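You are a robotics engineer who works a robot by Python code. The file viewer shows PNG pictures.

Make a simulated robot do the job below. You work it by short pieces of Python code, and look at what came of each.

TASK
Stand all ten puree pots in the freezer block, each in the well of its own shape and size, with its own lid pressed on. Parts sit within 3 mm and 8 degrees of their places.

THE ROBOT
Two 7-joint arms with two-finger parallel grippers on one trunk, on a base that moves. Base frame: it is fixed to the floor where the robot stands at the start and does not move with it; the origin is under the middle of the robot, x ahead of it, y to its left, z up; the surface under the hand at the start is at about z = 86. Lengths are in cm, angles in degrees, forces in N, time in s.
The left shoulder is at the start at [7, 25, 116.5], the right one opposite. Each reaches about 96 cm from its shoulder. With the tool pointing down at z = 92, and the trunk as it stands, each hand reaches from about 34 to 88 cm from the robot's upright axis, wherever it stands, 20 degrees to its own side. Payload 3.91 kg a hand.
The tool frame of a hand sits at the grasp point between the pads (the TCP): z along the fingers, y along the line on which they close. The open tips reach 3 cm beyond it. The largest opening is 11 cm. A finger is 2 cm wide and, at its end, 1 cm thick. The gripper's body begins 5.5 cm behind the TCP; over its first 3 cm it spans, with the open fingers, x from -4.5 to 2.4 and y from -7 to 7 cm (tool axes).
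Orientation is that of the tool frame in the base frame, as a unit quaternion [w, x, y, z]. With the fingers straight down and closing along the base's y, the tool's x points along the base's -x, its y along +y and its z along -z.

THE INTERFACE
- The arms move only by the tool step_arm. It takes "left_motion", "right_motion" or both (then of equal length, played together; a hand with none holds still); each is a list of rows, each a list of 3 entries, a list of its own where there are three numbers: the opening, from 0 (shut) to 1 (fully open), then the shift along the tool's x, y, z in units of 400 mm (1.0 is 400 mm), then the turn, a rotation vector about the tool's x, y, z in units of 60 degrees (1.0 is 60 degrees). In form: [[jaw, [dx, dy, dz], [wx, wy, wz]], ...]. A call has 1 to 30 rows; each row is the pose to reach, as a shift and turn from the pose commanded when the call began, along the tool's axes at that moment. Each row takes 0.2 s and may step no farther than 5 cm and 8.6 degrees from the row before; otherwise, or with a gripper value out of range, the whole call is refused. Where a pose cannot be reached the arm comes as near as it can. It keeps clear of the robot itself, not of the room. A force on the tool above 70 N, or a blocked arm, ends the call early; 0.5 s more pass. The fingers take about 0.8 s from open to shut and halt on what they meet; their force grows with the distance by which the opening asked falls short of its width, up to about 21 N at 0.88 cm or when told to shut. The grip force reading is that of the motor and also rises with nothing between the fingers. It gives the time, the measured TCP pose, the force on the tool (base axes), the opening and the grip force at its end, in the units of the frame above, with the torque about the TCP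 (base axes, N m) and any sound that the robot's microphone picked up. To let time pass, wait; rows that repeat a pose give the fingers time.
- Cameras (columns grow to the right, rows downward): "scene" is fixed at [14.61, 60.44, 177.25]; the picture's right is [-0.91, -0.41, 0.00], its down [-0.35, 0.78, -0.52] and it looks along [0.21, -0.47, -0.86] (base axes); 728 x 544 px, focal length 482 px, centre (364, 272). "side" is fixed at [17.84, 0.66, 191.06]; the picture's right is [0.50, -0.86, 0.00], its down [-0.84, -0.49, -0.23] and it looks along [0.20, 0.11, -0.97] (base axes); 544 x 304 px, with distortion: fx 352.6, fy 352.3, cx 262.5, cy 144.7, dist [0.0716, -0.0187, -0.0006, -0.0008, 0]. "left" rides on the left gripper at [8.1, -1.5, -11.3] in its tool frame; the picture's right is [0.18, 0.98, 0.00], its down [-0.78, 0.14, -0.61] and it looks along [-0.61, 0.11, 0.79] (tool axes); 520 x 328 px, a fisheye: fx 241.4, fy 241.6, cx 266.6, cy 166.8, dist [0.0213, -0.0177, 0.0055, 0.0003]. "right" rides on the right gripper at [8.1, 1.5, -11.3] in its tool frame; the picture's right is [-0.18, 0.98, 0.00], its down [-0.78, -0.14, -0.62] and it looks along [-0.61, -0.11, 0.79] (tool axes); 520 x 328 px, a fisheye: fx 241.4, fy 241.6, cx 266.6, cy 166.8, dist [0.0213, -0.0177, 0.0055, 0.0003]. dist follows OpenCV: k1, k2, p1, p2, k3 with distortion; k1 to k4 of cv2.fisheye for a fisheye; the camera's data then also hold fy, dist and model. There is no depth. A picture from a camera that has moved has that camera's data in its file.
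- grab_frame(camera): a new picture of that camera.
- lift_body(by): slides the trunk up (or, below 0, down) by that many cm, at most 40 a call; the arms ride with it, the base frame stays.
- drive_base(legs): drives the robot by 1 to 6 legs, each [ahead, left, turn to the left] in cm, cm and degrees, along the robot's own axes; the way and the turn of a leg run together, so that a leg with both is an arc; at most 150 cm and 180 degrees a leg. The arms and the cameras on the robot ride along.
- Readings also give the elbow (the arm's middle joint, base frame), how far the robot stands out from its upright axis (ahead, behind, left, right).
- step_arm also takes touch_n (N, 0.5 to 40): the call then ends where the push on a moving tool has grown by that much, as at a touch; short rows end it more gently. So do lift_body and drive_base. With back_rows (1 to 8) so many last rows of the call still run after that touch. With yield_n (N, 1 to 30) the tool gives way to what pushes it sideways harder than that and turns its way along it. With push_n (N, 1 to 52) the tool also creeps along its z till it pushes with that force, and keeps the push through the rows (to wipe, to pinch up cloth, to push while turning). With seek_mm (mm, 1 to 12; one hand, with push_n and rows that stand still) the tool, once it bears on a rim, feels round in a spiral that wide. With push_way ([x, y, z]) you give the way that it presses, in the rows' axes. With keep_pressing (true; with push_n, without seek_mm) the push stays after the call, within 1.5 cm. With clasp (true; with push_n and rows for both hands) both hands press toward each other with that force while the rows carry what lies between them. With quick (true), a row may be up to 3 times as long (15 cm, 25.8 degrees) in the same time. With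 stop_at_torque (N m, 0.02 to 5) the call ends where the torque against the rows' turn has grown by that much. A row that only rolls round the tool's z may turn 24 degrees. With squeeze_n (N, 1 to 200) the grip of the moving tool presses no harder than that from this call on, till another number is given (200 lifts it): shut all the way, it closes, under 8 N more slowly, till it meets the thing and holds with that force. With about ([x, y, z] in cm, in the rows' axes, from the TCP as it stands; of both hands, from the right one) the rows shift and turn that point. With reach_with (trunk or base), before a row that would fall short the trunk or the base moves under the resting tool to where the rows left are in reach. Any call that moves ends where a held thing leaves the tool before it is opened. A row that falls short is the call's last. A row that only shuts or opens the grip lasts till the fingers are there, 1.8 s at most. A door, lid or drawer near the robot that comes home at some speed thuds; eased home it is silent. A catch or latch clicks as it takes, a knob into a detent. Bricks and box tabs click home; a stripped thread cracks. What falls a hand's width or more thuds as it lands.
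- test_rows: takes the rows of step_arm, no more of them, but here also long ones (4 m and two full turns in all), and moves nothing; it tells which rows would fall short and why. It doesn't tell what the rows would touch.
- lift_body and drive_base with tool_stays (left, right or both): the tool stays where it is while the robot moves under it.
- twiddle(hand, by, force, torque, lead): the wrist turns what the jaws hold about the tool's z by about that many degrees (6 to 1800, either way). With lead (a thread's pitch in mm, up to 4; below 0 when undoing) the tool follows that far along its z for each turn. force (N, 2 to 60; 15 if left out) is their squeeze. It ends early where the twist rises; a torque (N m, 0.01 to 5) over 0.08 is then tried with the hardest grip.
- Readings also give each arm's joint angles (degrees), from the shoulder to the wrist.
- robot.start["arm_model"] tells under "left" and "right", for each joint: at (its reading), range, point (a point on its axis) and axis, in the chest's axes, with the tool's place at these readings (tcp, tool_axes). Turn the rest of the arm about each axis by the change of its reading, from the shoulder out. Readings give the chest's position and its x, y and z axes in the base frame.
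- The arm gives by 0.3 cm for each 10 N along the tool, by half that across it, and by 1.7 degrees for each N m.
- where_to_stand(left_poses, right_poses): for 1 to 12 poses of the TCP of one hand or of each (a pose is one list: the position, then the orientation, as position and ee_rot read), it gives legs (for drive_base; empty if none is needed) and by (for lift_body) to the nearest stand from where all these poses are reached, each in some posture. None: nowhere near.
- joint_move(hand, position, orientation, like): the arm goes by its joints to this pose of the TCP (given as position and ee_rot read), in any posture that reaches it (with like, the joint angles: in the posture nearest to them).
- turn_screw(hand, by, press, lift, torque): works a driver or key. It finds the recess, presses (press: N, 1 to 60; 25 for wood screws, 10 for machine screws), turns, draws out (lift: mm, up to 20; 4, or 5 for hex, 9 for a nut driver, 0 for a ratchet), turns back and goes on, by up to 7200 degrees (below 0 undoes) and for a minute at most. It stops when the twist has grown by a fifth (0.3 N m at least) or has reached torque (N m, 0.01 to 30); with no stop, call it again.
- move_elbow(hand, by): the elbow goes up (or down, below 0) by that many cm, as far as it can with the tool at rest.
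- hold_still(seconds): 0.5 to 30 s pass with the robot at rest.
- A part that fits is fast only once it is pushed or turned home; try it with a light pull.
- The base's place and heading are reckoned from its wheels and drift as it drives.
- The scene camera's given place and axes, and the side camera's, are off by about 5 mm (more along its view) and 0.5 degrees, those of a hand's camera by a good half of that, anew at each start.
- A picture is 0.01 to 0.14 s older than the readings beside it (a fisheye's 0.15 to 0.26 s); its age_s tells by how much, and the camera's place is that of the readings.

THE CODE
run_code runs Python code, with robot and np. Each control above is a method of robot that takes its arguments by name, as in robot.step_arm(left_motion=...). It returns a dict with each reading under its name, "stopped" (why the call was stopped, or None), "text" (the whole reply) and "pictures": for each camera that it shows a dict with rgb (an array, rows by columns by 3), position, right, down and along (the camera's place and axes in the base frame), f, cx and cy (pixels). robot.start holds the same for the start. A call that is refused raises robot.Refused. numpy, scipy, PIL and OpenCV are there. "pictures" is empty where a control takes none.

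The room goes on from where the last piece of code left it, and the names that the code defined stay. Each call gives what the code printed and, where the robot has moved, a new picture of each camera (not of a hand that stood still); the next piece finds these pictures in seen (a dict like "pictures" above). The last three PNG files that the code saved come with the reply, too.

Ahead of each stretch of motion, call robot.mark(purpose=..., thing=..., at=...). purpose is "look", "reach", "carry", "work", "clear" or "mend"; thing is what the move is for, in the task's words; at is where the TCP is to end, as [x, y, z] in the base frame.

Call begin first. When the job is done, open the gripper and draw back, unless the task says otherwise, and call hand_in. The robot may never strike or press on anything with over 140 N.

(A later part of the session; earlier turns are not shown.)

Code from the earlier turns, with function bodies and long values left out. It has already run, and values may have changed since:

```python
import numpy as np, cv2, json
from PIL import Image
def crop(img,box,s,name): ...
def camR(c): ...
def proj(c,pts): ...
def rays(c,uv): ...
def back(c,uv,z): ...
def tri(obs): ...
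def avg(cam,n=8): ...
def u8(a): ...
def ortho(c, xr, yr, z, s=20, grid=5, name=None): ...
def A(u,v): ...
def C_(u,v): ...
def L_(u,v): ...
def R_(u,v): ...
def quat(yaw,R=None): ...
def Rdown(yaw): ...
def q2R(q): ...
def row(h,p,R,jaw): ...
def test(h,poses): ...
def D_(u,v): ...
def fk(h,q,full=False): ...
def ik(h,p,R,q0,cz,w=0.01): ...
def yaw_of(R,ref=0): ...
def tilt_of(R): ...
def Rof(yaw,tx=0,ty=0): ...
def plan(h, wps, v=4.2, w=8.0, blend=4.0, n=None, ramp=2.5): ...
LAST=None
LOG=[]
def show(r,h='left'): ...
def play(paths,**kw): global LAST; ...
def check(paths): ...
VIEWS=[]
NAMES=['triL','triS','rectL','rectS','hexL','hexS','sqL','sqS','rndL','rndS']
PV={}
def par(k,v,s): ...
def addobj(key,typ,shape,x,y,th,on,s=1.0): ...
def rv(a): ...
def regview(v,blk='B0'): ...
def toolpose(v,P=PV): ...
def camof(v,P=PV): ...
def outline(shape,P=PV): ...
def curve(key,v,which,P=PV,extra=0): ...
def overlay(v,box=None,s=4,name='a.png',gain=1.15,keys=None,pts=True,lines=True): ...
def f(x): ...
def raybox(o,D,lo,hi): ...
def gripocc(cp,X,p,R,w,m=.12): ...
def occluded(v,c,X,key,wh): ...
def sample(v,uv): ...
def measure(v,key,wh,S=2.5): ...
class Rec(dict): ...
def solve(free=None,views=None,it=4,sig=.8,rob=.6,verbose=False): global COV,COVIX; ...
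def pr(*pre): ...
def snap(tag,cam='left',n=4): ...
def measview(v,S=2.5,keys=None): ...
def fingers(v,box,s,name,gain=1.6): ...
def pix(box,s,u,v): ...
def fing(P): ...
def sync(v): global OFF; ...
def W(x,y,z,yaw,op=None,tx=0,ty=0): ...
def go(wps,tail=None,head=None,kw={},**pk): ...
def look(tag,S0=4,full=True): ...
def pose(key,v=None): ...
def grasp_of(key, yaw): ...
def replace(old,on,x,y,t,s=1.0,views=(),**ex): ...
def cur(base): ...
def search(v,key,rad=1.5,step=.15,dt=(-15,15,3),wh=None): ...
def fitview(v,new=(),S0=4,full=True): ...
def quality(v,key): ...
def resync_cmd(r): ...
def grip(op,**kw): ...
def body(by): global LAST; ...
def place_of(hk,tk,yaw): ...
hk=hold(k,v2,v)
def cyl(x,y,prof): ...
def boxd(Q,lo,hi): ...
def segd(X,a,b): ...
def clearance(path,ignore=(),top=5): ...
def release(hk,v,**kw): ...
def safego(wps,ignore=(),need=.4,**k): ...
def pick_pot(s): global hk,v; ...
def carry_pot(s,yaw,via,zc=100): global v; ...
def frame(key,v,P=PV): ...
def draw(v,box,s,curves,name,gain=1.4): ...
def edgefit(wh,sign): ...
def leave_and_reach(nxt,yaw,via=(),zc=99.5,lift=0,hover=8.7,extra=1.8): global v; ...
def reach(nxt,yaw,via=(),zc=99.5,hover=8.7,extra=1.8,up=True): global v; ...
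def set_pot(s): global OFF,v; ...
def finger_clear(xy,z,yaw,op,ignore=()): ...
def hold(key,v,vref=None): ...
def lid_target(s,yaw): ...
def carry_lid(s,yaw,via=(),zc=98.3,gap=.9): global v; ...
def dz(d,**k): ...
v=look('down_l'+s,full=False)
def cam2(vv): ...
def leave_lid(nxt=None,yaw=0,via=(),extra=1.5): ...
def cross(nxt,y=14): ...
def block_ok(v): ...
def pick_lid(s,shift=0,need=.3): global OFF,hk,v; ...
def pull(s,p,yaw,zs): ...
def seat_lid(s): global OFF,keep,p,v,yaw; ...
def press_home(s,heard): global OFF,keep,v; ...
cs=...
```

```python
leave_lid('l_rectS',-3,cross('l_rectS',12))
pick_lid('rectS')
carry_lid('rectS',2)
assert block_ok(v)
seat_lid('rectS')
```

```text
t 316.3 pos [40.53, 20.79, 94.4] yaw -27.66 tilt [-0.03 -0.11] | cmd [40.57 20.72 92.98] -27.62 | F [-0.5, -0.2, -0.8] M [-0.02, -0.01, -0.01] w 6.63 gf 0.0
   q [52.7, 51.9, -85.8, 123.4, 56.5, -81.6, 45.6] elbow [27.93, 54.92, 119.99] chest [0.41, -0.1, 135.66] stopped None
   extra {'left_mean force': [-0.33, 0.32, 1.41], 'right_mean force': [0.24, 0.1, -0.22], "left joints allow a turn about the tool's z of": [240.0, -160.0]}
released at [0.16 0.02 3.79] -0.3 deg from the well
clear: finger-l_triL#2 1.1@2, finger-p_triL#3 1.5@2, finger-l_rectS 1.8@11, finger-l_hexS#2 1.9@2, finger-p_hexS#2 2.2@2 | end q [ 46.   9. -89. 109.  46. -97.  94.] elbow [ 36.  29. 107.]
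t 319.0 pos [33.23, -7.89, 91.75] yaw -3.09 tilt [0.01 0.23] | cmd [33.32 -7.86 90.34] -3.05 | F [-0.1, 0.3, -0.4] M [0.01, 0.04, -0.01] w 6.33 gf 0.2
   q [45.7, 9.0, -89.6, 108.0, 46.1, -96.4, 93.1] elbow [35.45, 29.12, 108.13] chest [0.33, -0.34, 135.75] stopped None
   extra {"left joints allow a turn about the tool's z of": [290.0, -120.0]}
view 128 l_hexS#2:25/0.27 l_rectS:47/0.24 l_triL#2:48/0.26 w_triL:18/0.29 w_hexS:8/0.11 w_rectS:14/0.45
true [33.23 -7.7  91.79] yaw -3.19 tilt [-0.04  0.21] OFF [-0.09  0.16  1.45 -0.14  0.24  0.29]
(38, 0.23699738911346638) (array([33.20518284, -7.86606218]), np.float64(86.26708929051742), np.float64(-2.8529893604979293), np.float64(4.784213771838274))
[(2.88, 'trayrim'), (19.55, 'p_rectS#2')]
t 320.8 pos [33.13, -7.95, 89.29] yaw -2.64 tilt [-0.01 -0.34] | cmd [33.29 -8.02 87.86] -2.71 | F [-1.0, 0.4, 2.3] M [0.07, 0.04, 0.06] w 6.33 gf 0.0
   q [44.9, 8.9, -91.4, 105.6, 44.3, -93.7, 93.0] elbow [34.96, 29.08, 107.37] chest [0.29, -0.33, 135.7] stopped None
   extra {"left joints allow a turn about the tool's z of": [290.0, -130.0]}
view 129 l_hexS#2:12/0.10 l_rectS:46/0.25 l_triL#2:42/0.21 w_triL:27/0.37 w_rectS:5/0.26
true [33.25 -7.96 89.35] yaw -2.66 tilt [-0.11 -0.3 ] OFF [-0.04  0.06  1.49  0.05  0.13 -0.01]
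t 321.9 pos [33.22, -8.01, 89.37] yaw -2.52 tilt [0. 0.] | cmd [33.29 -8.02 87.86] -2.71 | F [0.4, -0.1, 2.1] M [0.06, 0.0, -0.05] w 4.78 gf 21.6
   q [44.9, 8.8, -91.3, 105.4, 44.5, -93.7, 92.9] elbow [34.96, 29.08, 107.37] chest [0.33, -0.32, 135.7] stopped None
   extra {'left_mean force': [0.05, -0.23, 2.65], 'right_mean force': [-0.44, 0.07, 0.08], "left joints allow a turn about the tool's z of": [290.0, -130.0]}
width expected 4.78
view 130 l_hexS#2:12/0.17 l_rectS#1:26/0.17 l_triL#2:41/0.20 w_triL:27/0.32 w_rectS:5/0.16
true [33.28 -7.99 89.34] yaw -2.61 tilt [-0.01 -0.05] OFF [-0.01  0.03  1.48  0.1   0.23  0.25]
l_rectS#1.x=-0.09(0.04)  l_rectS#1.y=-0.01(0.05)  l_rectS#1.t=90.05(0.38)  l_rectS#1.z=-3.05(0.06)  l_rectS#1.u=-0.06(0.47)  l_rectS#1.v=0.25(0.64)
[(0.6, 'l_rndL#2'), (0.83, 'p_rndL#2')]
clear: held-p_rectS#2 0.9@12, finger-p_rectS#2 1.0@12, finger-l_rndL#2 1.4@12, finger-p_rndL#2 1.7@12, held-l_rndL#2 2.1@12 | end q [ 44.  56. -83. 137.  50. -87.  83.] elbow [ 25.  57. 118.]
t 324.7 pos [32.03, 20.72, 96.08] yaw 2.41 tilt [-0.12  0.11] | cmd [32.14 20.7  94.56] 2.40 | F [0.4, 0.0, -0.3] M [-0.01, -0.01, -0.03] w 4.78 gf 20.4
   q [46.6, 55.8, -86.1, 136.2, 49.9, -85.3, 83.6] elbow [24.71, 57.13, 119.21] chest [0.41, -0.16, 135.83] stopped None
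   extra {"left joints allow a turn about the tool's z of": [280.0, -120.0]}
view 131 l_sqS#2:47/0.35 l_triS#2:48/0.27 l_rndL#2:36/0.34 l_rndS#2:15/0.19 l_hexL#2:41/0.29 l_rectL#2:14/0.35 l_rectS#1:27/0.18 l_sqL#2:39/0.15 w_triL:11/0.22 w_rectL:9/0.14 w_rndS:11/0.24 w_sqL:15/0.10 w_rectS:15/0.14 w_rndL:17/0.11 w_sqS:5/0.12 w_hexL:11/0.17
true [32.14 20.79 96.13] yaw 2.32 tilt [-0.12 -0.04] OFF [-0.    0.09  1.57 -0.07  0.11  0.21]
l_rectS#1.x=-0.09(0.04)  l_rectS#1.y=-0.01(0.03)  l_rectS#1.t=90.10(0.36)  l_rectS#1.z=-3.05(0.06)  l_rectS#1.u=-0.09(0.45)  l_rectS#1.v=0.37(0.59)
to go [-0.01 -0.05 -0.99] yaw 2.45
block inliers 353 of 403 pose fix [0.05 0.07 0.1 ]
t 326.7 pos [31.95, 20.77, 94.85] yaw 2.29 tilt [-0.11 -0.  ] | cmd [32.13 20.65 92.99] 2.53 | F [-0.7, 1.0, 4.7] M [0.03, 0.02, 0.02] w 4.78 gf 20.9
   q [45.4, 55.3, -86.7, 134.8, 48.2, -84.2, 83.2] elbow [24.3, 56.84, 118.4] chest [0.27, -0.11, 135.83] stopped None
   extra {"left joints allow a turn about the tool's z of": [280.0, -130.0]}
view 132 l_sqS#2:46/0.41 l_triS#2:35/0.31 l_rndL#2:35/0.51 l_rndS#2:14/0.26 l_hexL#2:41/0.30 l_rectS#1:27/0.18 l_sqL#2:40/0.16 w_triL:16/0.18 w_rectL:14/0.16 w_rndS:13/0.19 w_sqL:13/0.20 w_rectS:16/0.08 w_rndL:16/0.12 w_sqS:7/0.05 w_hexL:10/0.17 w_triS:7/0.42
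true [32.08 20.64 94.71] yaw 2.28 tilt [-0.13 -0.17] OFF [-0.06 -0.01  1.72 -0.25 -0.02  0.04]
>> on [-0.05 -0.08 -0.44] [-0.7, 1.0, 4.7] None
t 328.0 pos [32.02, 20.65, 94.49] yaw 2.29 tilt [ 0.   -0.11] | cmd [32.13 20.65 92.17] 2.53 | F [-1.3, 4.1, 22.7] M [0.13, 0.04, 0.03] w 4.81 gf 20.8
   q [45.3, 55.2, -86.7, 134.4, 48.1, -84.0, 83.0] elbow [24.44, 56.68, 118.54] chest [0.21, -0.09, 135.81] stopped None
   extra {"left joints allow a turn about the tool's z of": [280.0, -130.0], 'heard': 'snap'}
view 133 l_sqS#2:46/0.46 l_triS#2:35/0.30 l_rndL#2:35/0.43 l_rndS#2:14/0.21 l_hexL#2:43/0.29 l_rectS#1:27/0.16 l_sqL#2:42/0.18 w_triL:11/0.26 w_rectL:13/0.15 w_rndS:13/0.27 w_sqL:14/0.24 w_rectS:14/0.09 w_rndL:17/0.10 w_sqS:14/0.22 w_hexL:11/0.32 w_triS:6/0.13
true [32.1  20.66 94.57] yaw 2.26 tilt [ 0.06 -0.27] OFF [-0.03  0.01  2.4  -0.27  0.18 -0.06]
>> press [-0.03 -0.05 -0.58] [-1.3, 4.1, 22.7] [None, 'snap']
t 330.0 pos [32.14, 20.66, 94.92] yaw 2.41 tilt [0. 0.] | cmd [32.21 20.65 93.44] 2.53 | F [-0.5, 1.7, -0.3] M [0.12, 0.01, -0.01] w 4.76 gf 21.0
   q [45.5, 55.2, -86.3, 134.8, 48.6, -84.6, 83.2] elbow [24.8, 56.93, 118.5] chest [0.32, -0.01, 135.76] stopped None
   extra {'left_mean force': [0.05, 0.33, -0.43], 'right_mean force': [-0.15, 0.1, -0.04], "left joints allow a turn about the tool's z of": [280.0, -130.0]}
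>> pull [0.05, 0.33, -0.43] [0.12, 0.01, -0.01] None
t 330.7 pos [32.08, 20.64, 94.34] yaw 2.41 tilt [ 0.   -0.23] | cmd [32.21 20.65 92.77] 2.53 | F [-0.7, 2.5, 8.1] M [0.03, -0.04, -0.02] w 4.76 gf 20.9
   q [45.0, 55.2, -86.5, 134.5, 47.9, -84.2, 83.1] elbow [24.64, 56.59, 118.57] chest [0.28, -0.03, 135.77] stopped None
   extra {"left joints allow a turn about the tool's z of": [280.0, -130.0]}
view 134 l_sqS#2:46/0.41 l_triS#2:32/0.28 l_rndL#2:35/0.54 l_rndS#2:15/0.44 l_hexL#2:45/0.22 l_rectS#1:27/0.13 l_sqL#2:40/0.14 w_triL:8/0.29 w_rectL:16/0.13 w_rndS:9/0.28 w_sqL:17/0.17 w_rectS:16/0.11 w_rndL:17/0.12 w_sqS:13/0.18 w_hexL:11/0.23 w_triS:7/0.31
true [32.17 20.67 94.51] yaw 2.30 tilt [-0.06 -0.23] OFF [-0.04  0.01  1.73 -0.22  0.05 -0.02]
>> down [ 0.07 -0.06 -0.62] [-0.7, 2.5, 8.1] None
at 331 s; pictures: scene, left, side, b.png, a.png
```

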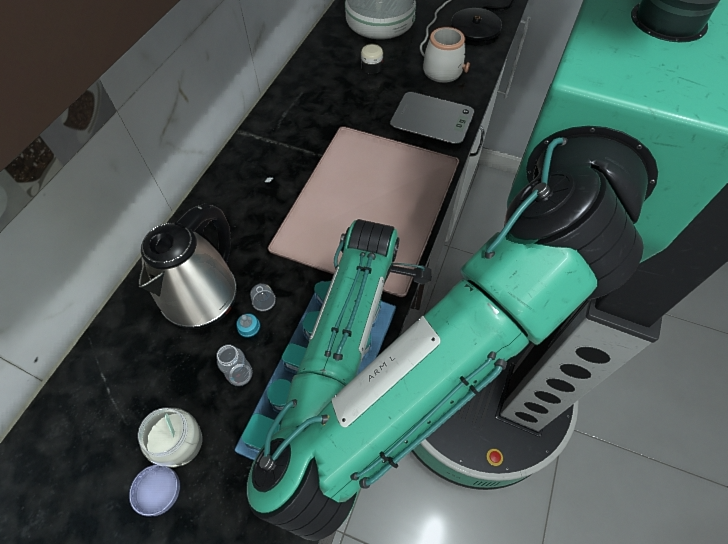

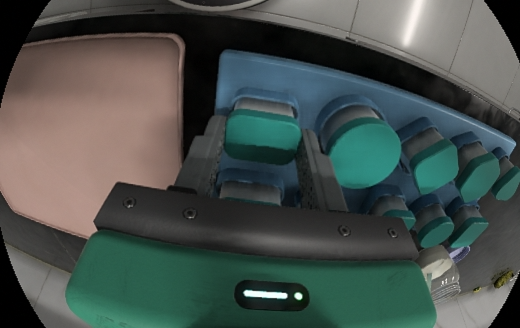

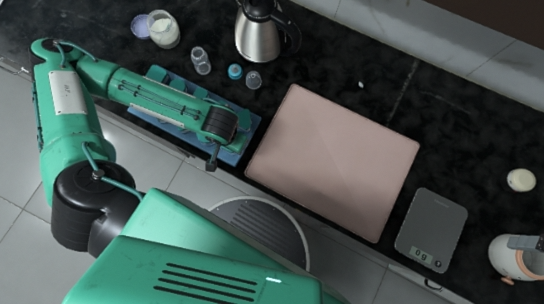

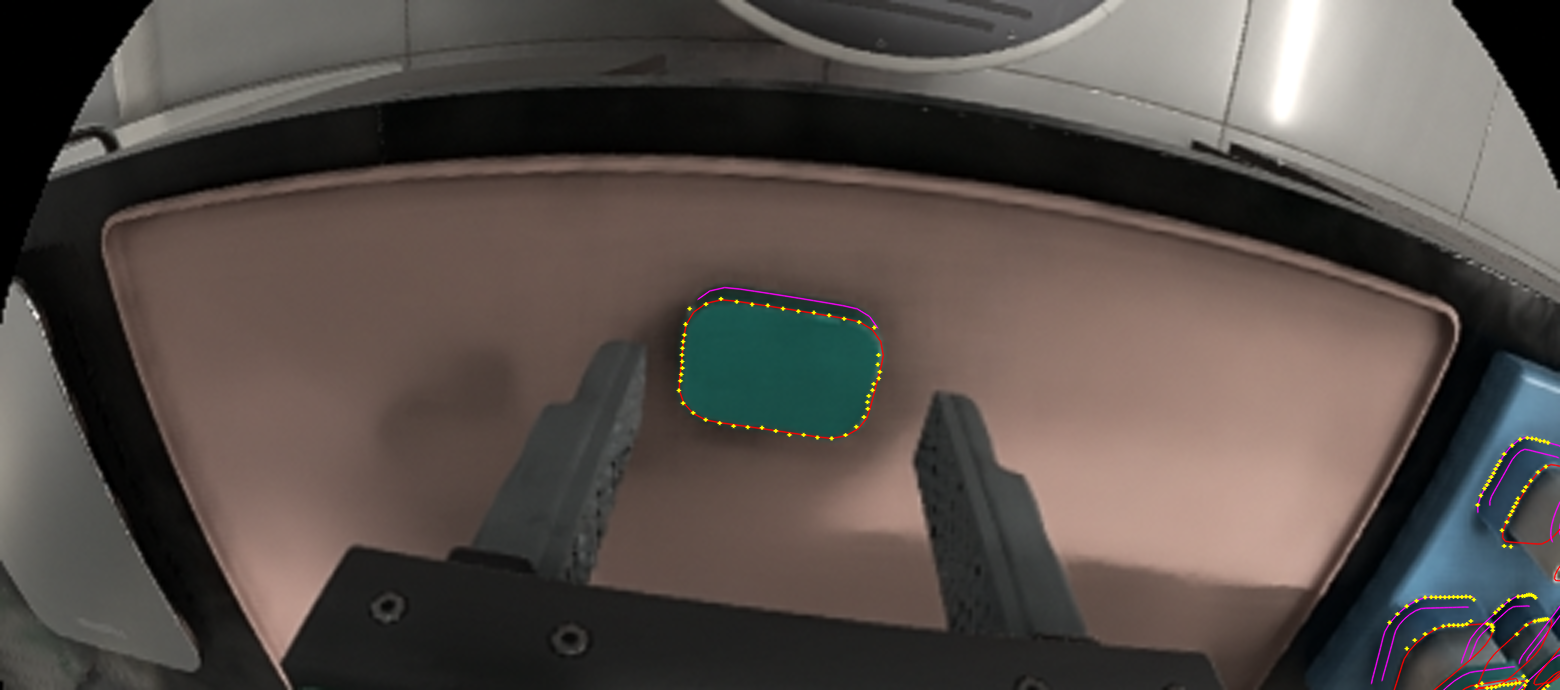

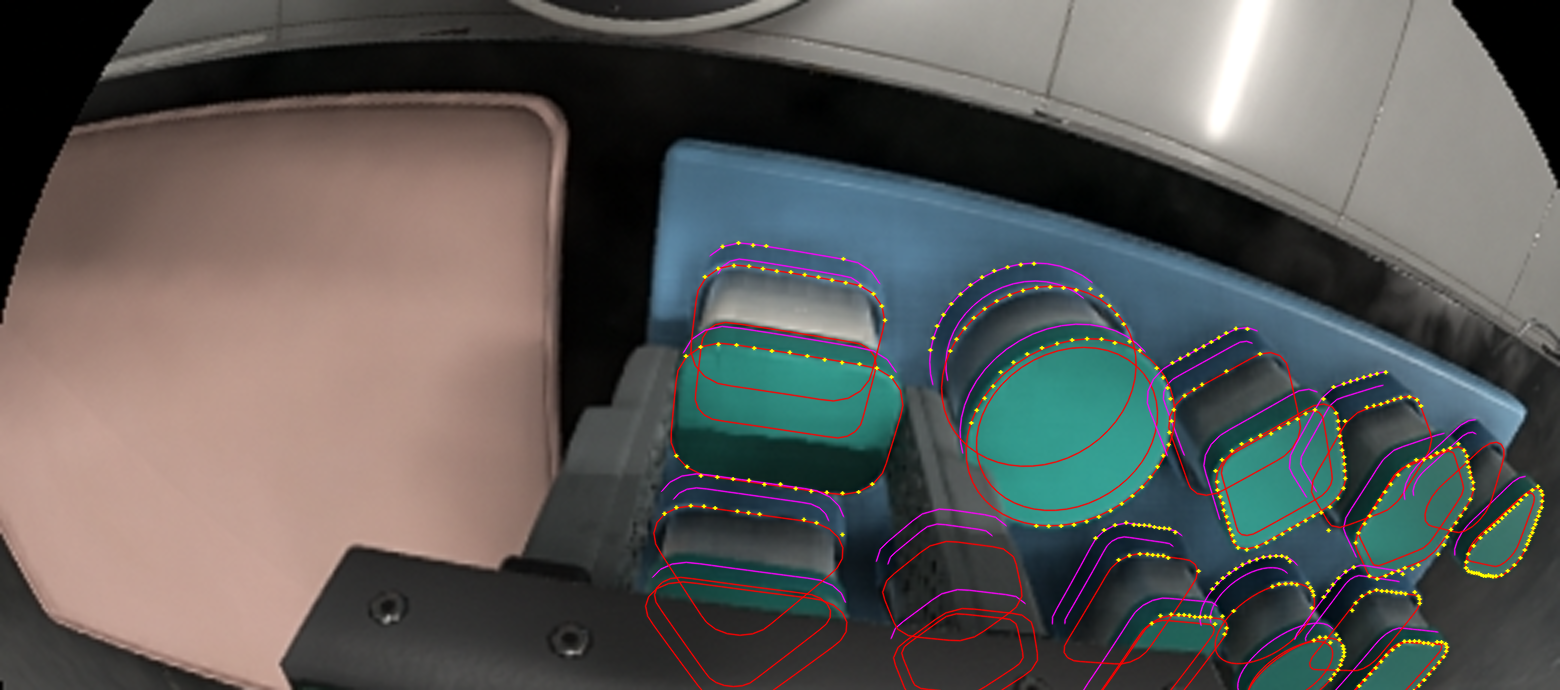

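```python
p0=toolpose(v)[0]
robot.mark(purpose='clear',thing='small oblong lid',at=[36,15,108])
grip(LAST['left_grip_width']+1.0); release(hk,v)
r=safego([W(p0[0],p0[1],98.5,2.4),W(36,15,108,2.4,11)],need=.3)
v=look('final')
for cam in('scene','side'):
    vv=snap('final',cam,6); measview(vv,2)
solve(it=3,rob=.5)
for s_ in NAMES:
    k_=cur('l_'+s_); print('%-6s off %.2f %.2f cm, turn %.1f, tilt %.1f %.1f, lid top above pot rim %.2f (+-%.2f)'%(s_,PV[k_+'.x']-PV['w_'+s_+'.x'],PV[k_+'.y']-PV['w_'+s_+'.y'],0 if s_[:3]=='rnd' else PV[k_+'.t'],PV[k_+'.u'],PV[k_+'.v'],PV[k_+'.z']+PV['lh']-PV['fz']-PV['ph'],np.sqrt(COV[COVIX[k_+'.z'],COVIX[k_+'.z']])))
overlay(v,(220,0,520,190),5,'a.png',gain=1.3,lines=False,pts=False); overlay(v,(220,0,520,190),5,'b.png',gain=1.3,keys=[cur('l_'+s_) for s_ in NAMES])
Image.fromarray(cv2.resize(np.vstack([u8(VIEWS[1]['rgb']),u8(VIEWS[-1]['rgb'])]),None,fx=2,fy=2,interpolation=cv2.INTER_CUBIC)).save('c.png')
print([(l['time_s'],l['heard']) for l in LOG if l.get('heard')])
```

```text
t 332.1 pos [32.06, 20.65, 94.33] yaw 2.41 tilt [-0.11 -0.  ] | cmd [32.21 20.65 92.77] 2.53 | F [-0.5, 0.8, 0.8] M [-0.02, -0.01, -0.01] w 5.74 gf 0.1
   q [45.0, 55.2, -86.4, 134.5, 48.2, -84.2, 83.0] elbow [24.64, 56.59, 118.57] chest [0.32, -0.04, 135.76] stopped None
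   extra {'left_mean force': [0.06, -0.16, -0.28], 'right_mean force': [0.01, 0.15, -0.15], "left joints allow a turn about the tool's z of": [280.0, -130.0]}
released at [-0.01 -0.09  3.76] -0.3 deg from the well
clear: finger-l_rectS#2 0.9@2, finger-l_rndL#2 1.0@2, finger-p_rectS#2 1.2@2, finger-p_rndL#2 1.3@2, body-l_rndL#2 9.1@2 | end q [  60.   44.  -76.  138.   70. -100.   92.] elbow [ 34.  52. 121.]
t 334.0 pos [35.99, 14.98, 108.02] yaw 2.41 tilt [0. 0.] | cmd [ 36.    14.91 106.43] 2.47 | F [-0.2, 1.3, 0.7] M [0.03, 0.03, 0.0] w 10.99 gf 0.2
   q [59.5, 44.0, -75.7, 137.7, 69.6, -100.5, 91.4] elbow [33.23, 51.3, 121.36] chest [0.3, -0.05, 135.88] stopped None
   extra {"left joints allow a turn about the tool's z of": [270.0, -80.0]}
view 135 l_sqS#2:46/0.19 l_triS#2:47/0.09 l_rndL#2:42/0.17 l_hexS#2:29/0.14 l_rndS#2:44/0.10 l_hexL#2:44/0.12 l_rectL#2:44/0.12 l_rectS#2:28/0.14 l_triL#2:46/0.20 l_sqL#2:43/0.11 w_triL:16/0.14 w_hexS:19/0.12 w_rectL:21/0.23 w_rndS:14/1.03 w_sqL:10/0.17 w_rectS:11/0.38 w_rndL:17/0.25 w_hexL:15/0.36 w_triS:11/0.44
true [ 35.98  14.8  107.99] yaw 2.41 tilt [-0.04  0.03] OFF [-0.02 -0.11  1.57 -0.06  0.07  0.24]
triL   off 0.02 0.03 cm, turn -0.4, tilt -0.2 0.5, lid top above pot rim 0.37 (+-0.03)
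triS   off 0.04 -0.10 cm, turn -0.3, tilt -0.6 -1.4, lid top above pot rim 0.30 (+-0.03)
rectL  off -0.10 0.01 cm, turn -0.2, tilt -1.4 -0.6, lid top above pot rim 0.26 (+-0.03)
rectS  off -0.04 -0.06 cm, turn 0.8, tilt 0.0 -0.0, lid top above pot rim 0.18 (+-0.13)
hexL   off 0.02 -0.04 cm, turn -1.9, tilt -0.5 -0.5, lid top above pot rim 0.27 (+-0.03)
hexS   off -0.11 -0.08 cm, turn -0.6, tilt -0.4 -0.4, lid top above pot rim 0.30 (+-0.04)
sqL    off 0.04 -0.09 cm, turn -1.1, tilt -0.6 -0.8, lid top above pot rim 0.31 (+-0.05)
sqS    off -0.09 0.05 cm, turn -0.1, tilt -0.6 -0.1, lid top above pot rim 0.26 (+-0.03)
rndL   off 0.02 -0.01 cm, turn 0.0, tilt -0.3 -0.8, lid top above pot rim 0.24 (+-0.03)
rndS   off -0.07 -0.04 cm, turn 0.0, tilt -0.9 -1.0, lid top above pot rim 0.27 (+-0.03)
[(172.4, 'snap'), (189.0, 'snap'), (206.3, 'snap'), (221.1, 'snap'), (241.2, 'snap'), (258.9, 'snap'), (277.2, 'snap'), (296.4, 'snap'), (313.6, 'snap'), (328.0, 'snap')]
at 334 s; pictures: scene, left, side, a.png, b.png, c.png
```

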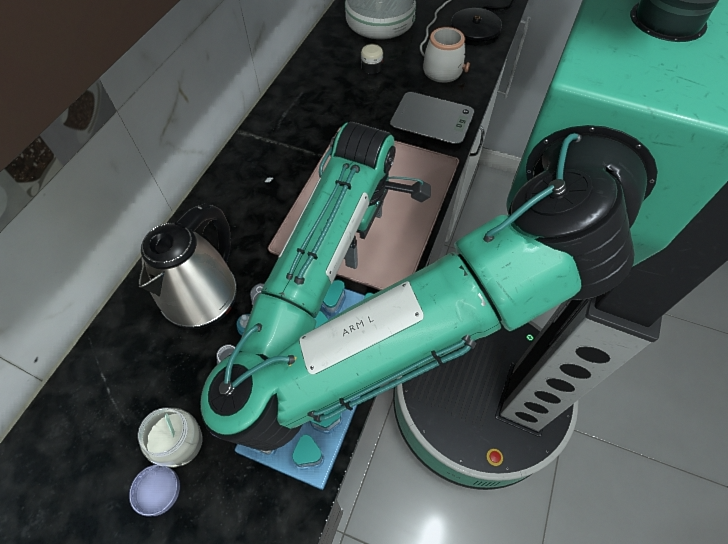

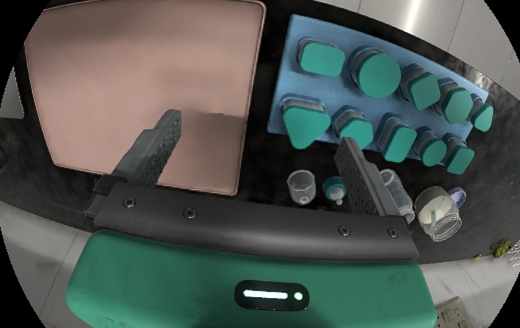

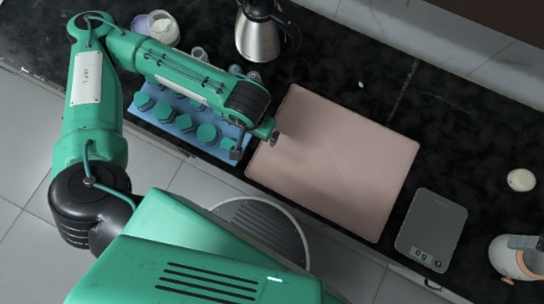

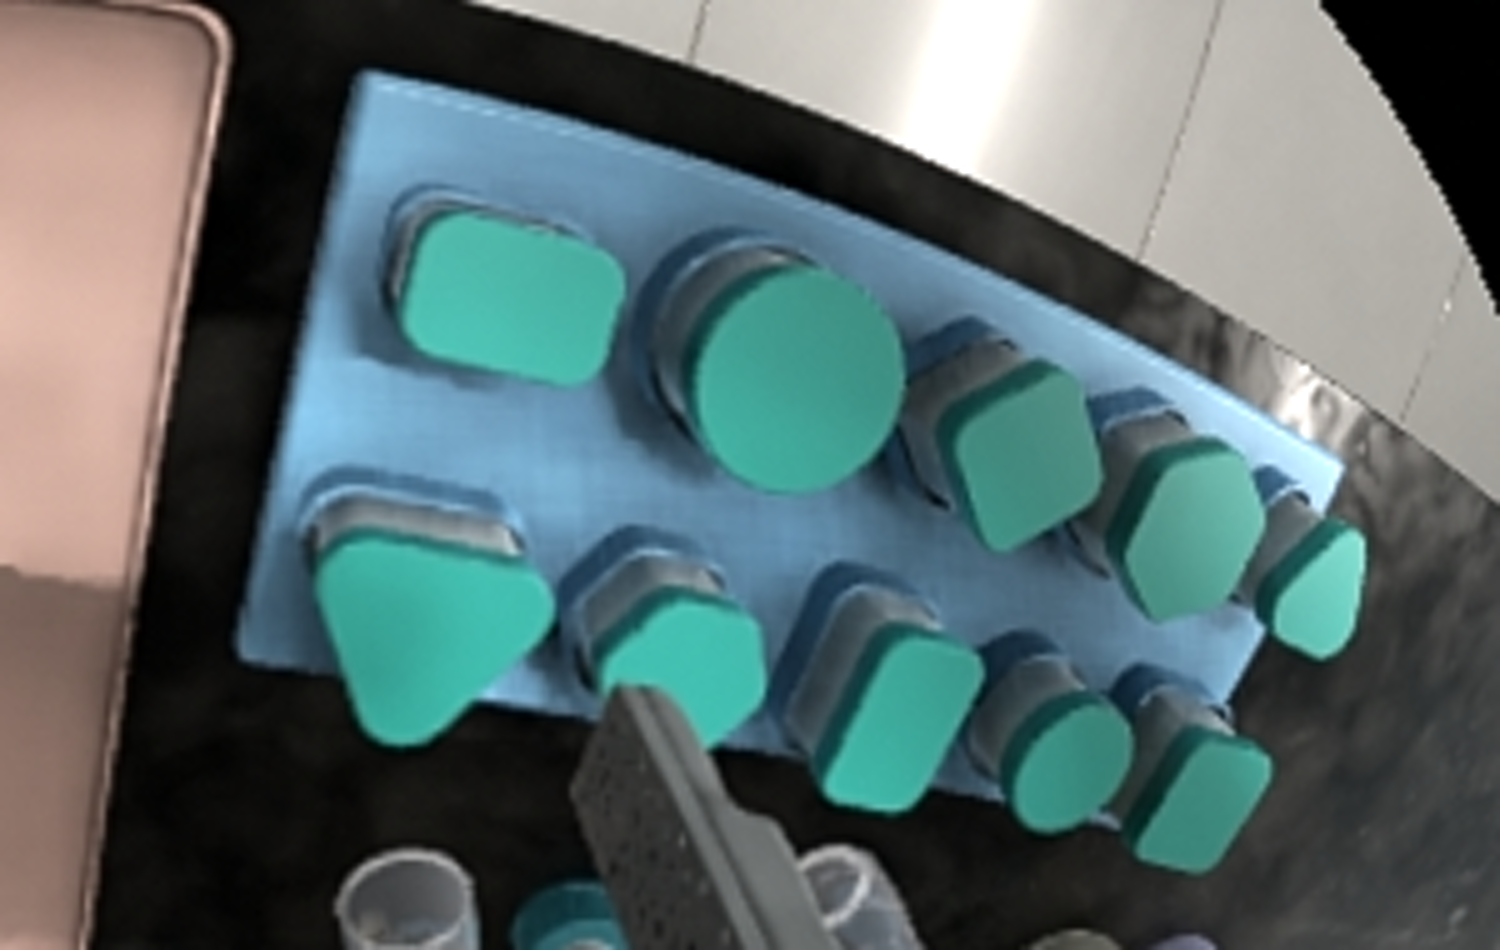

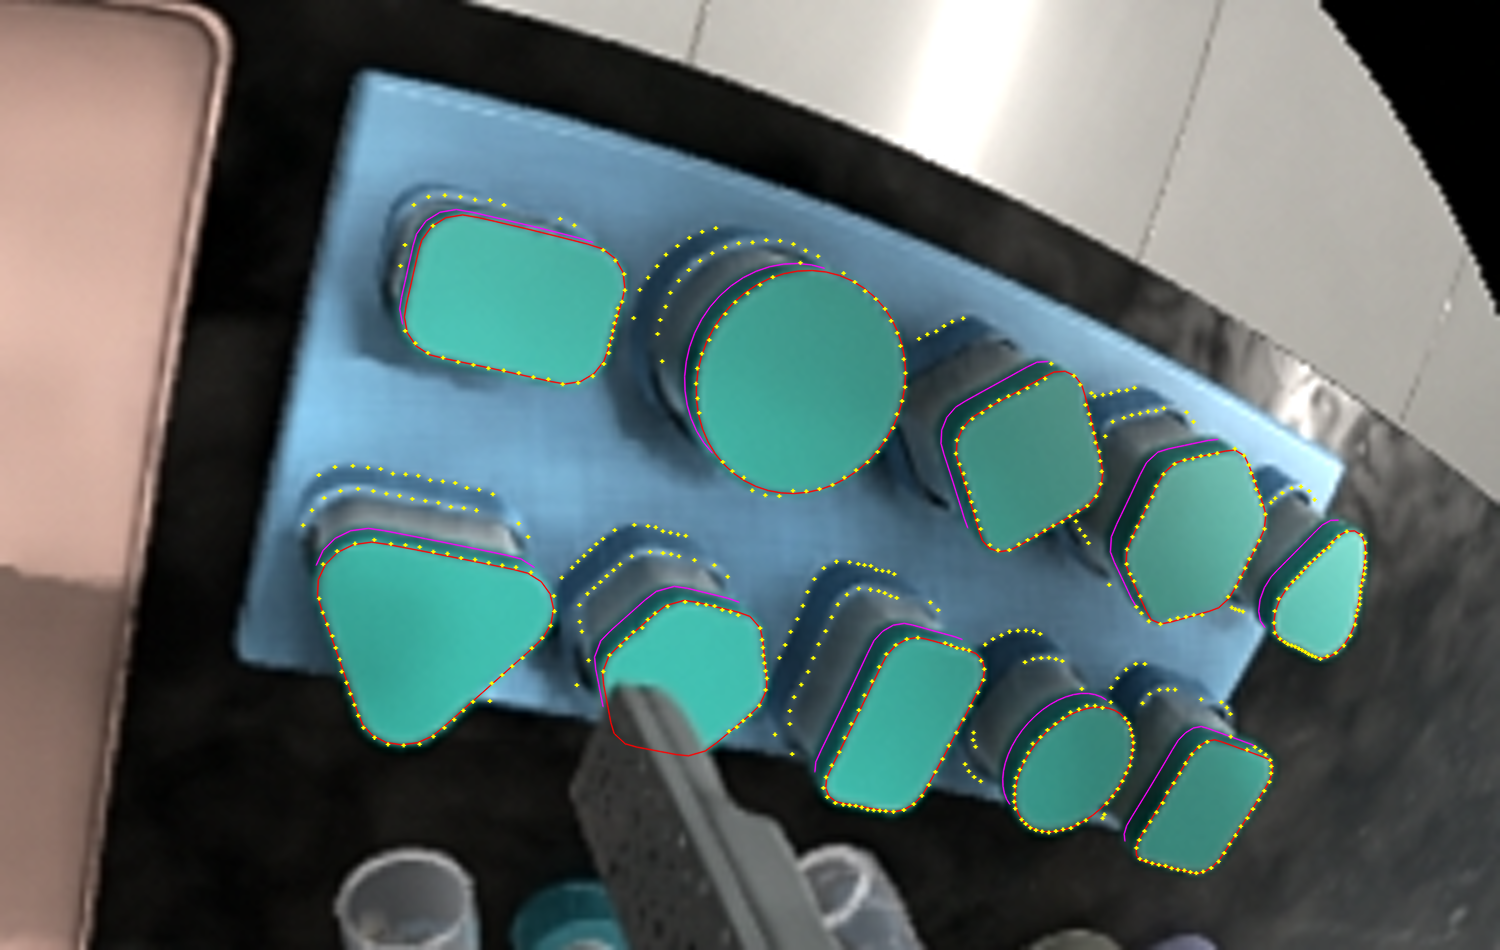

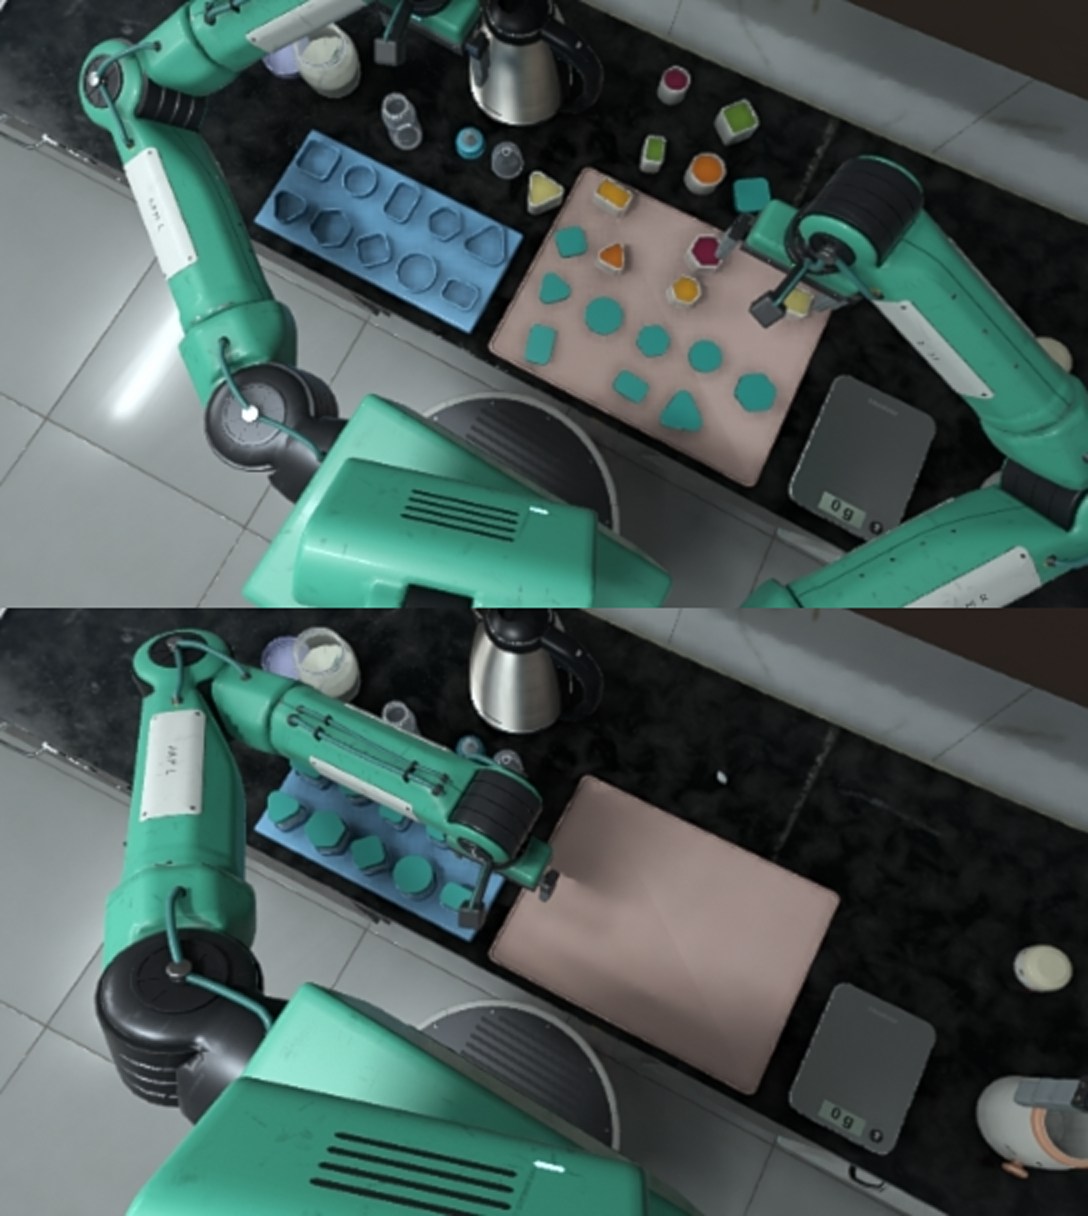

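Request:
hand_in()

```text
Handed in.
```

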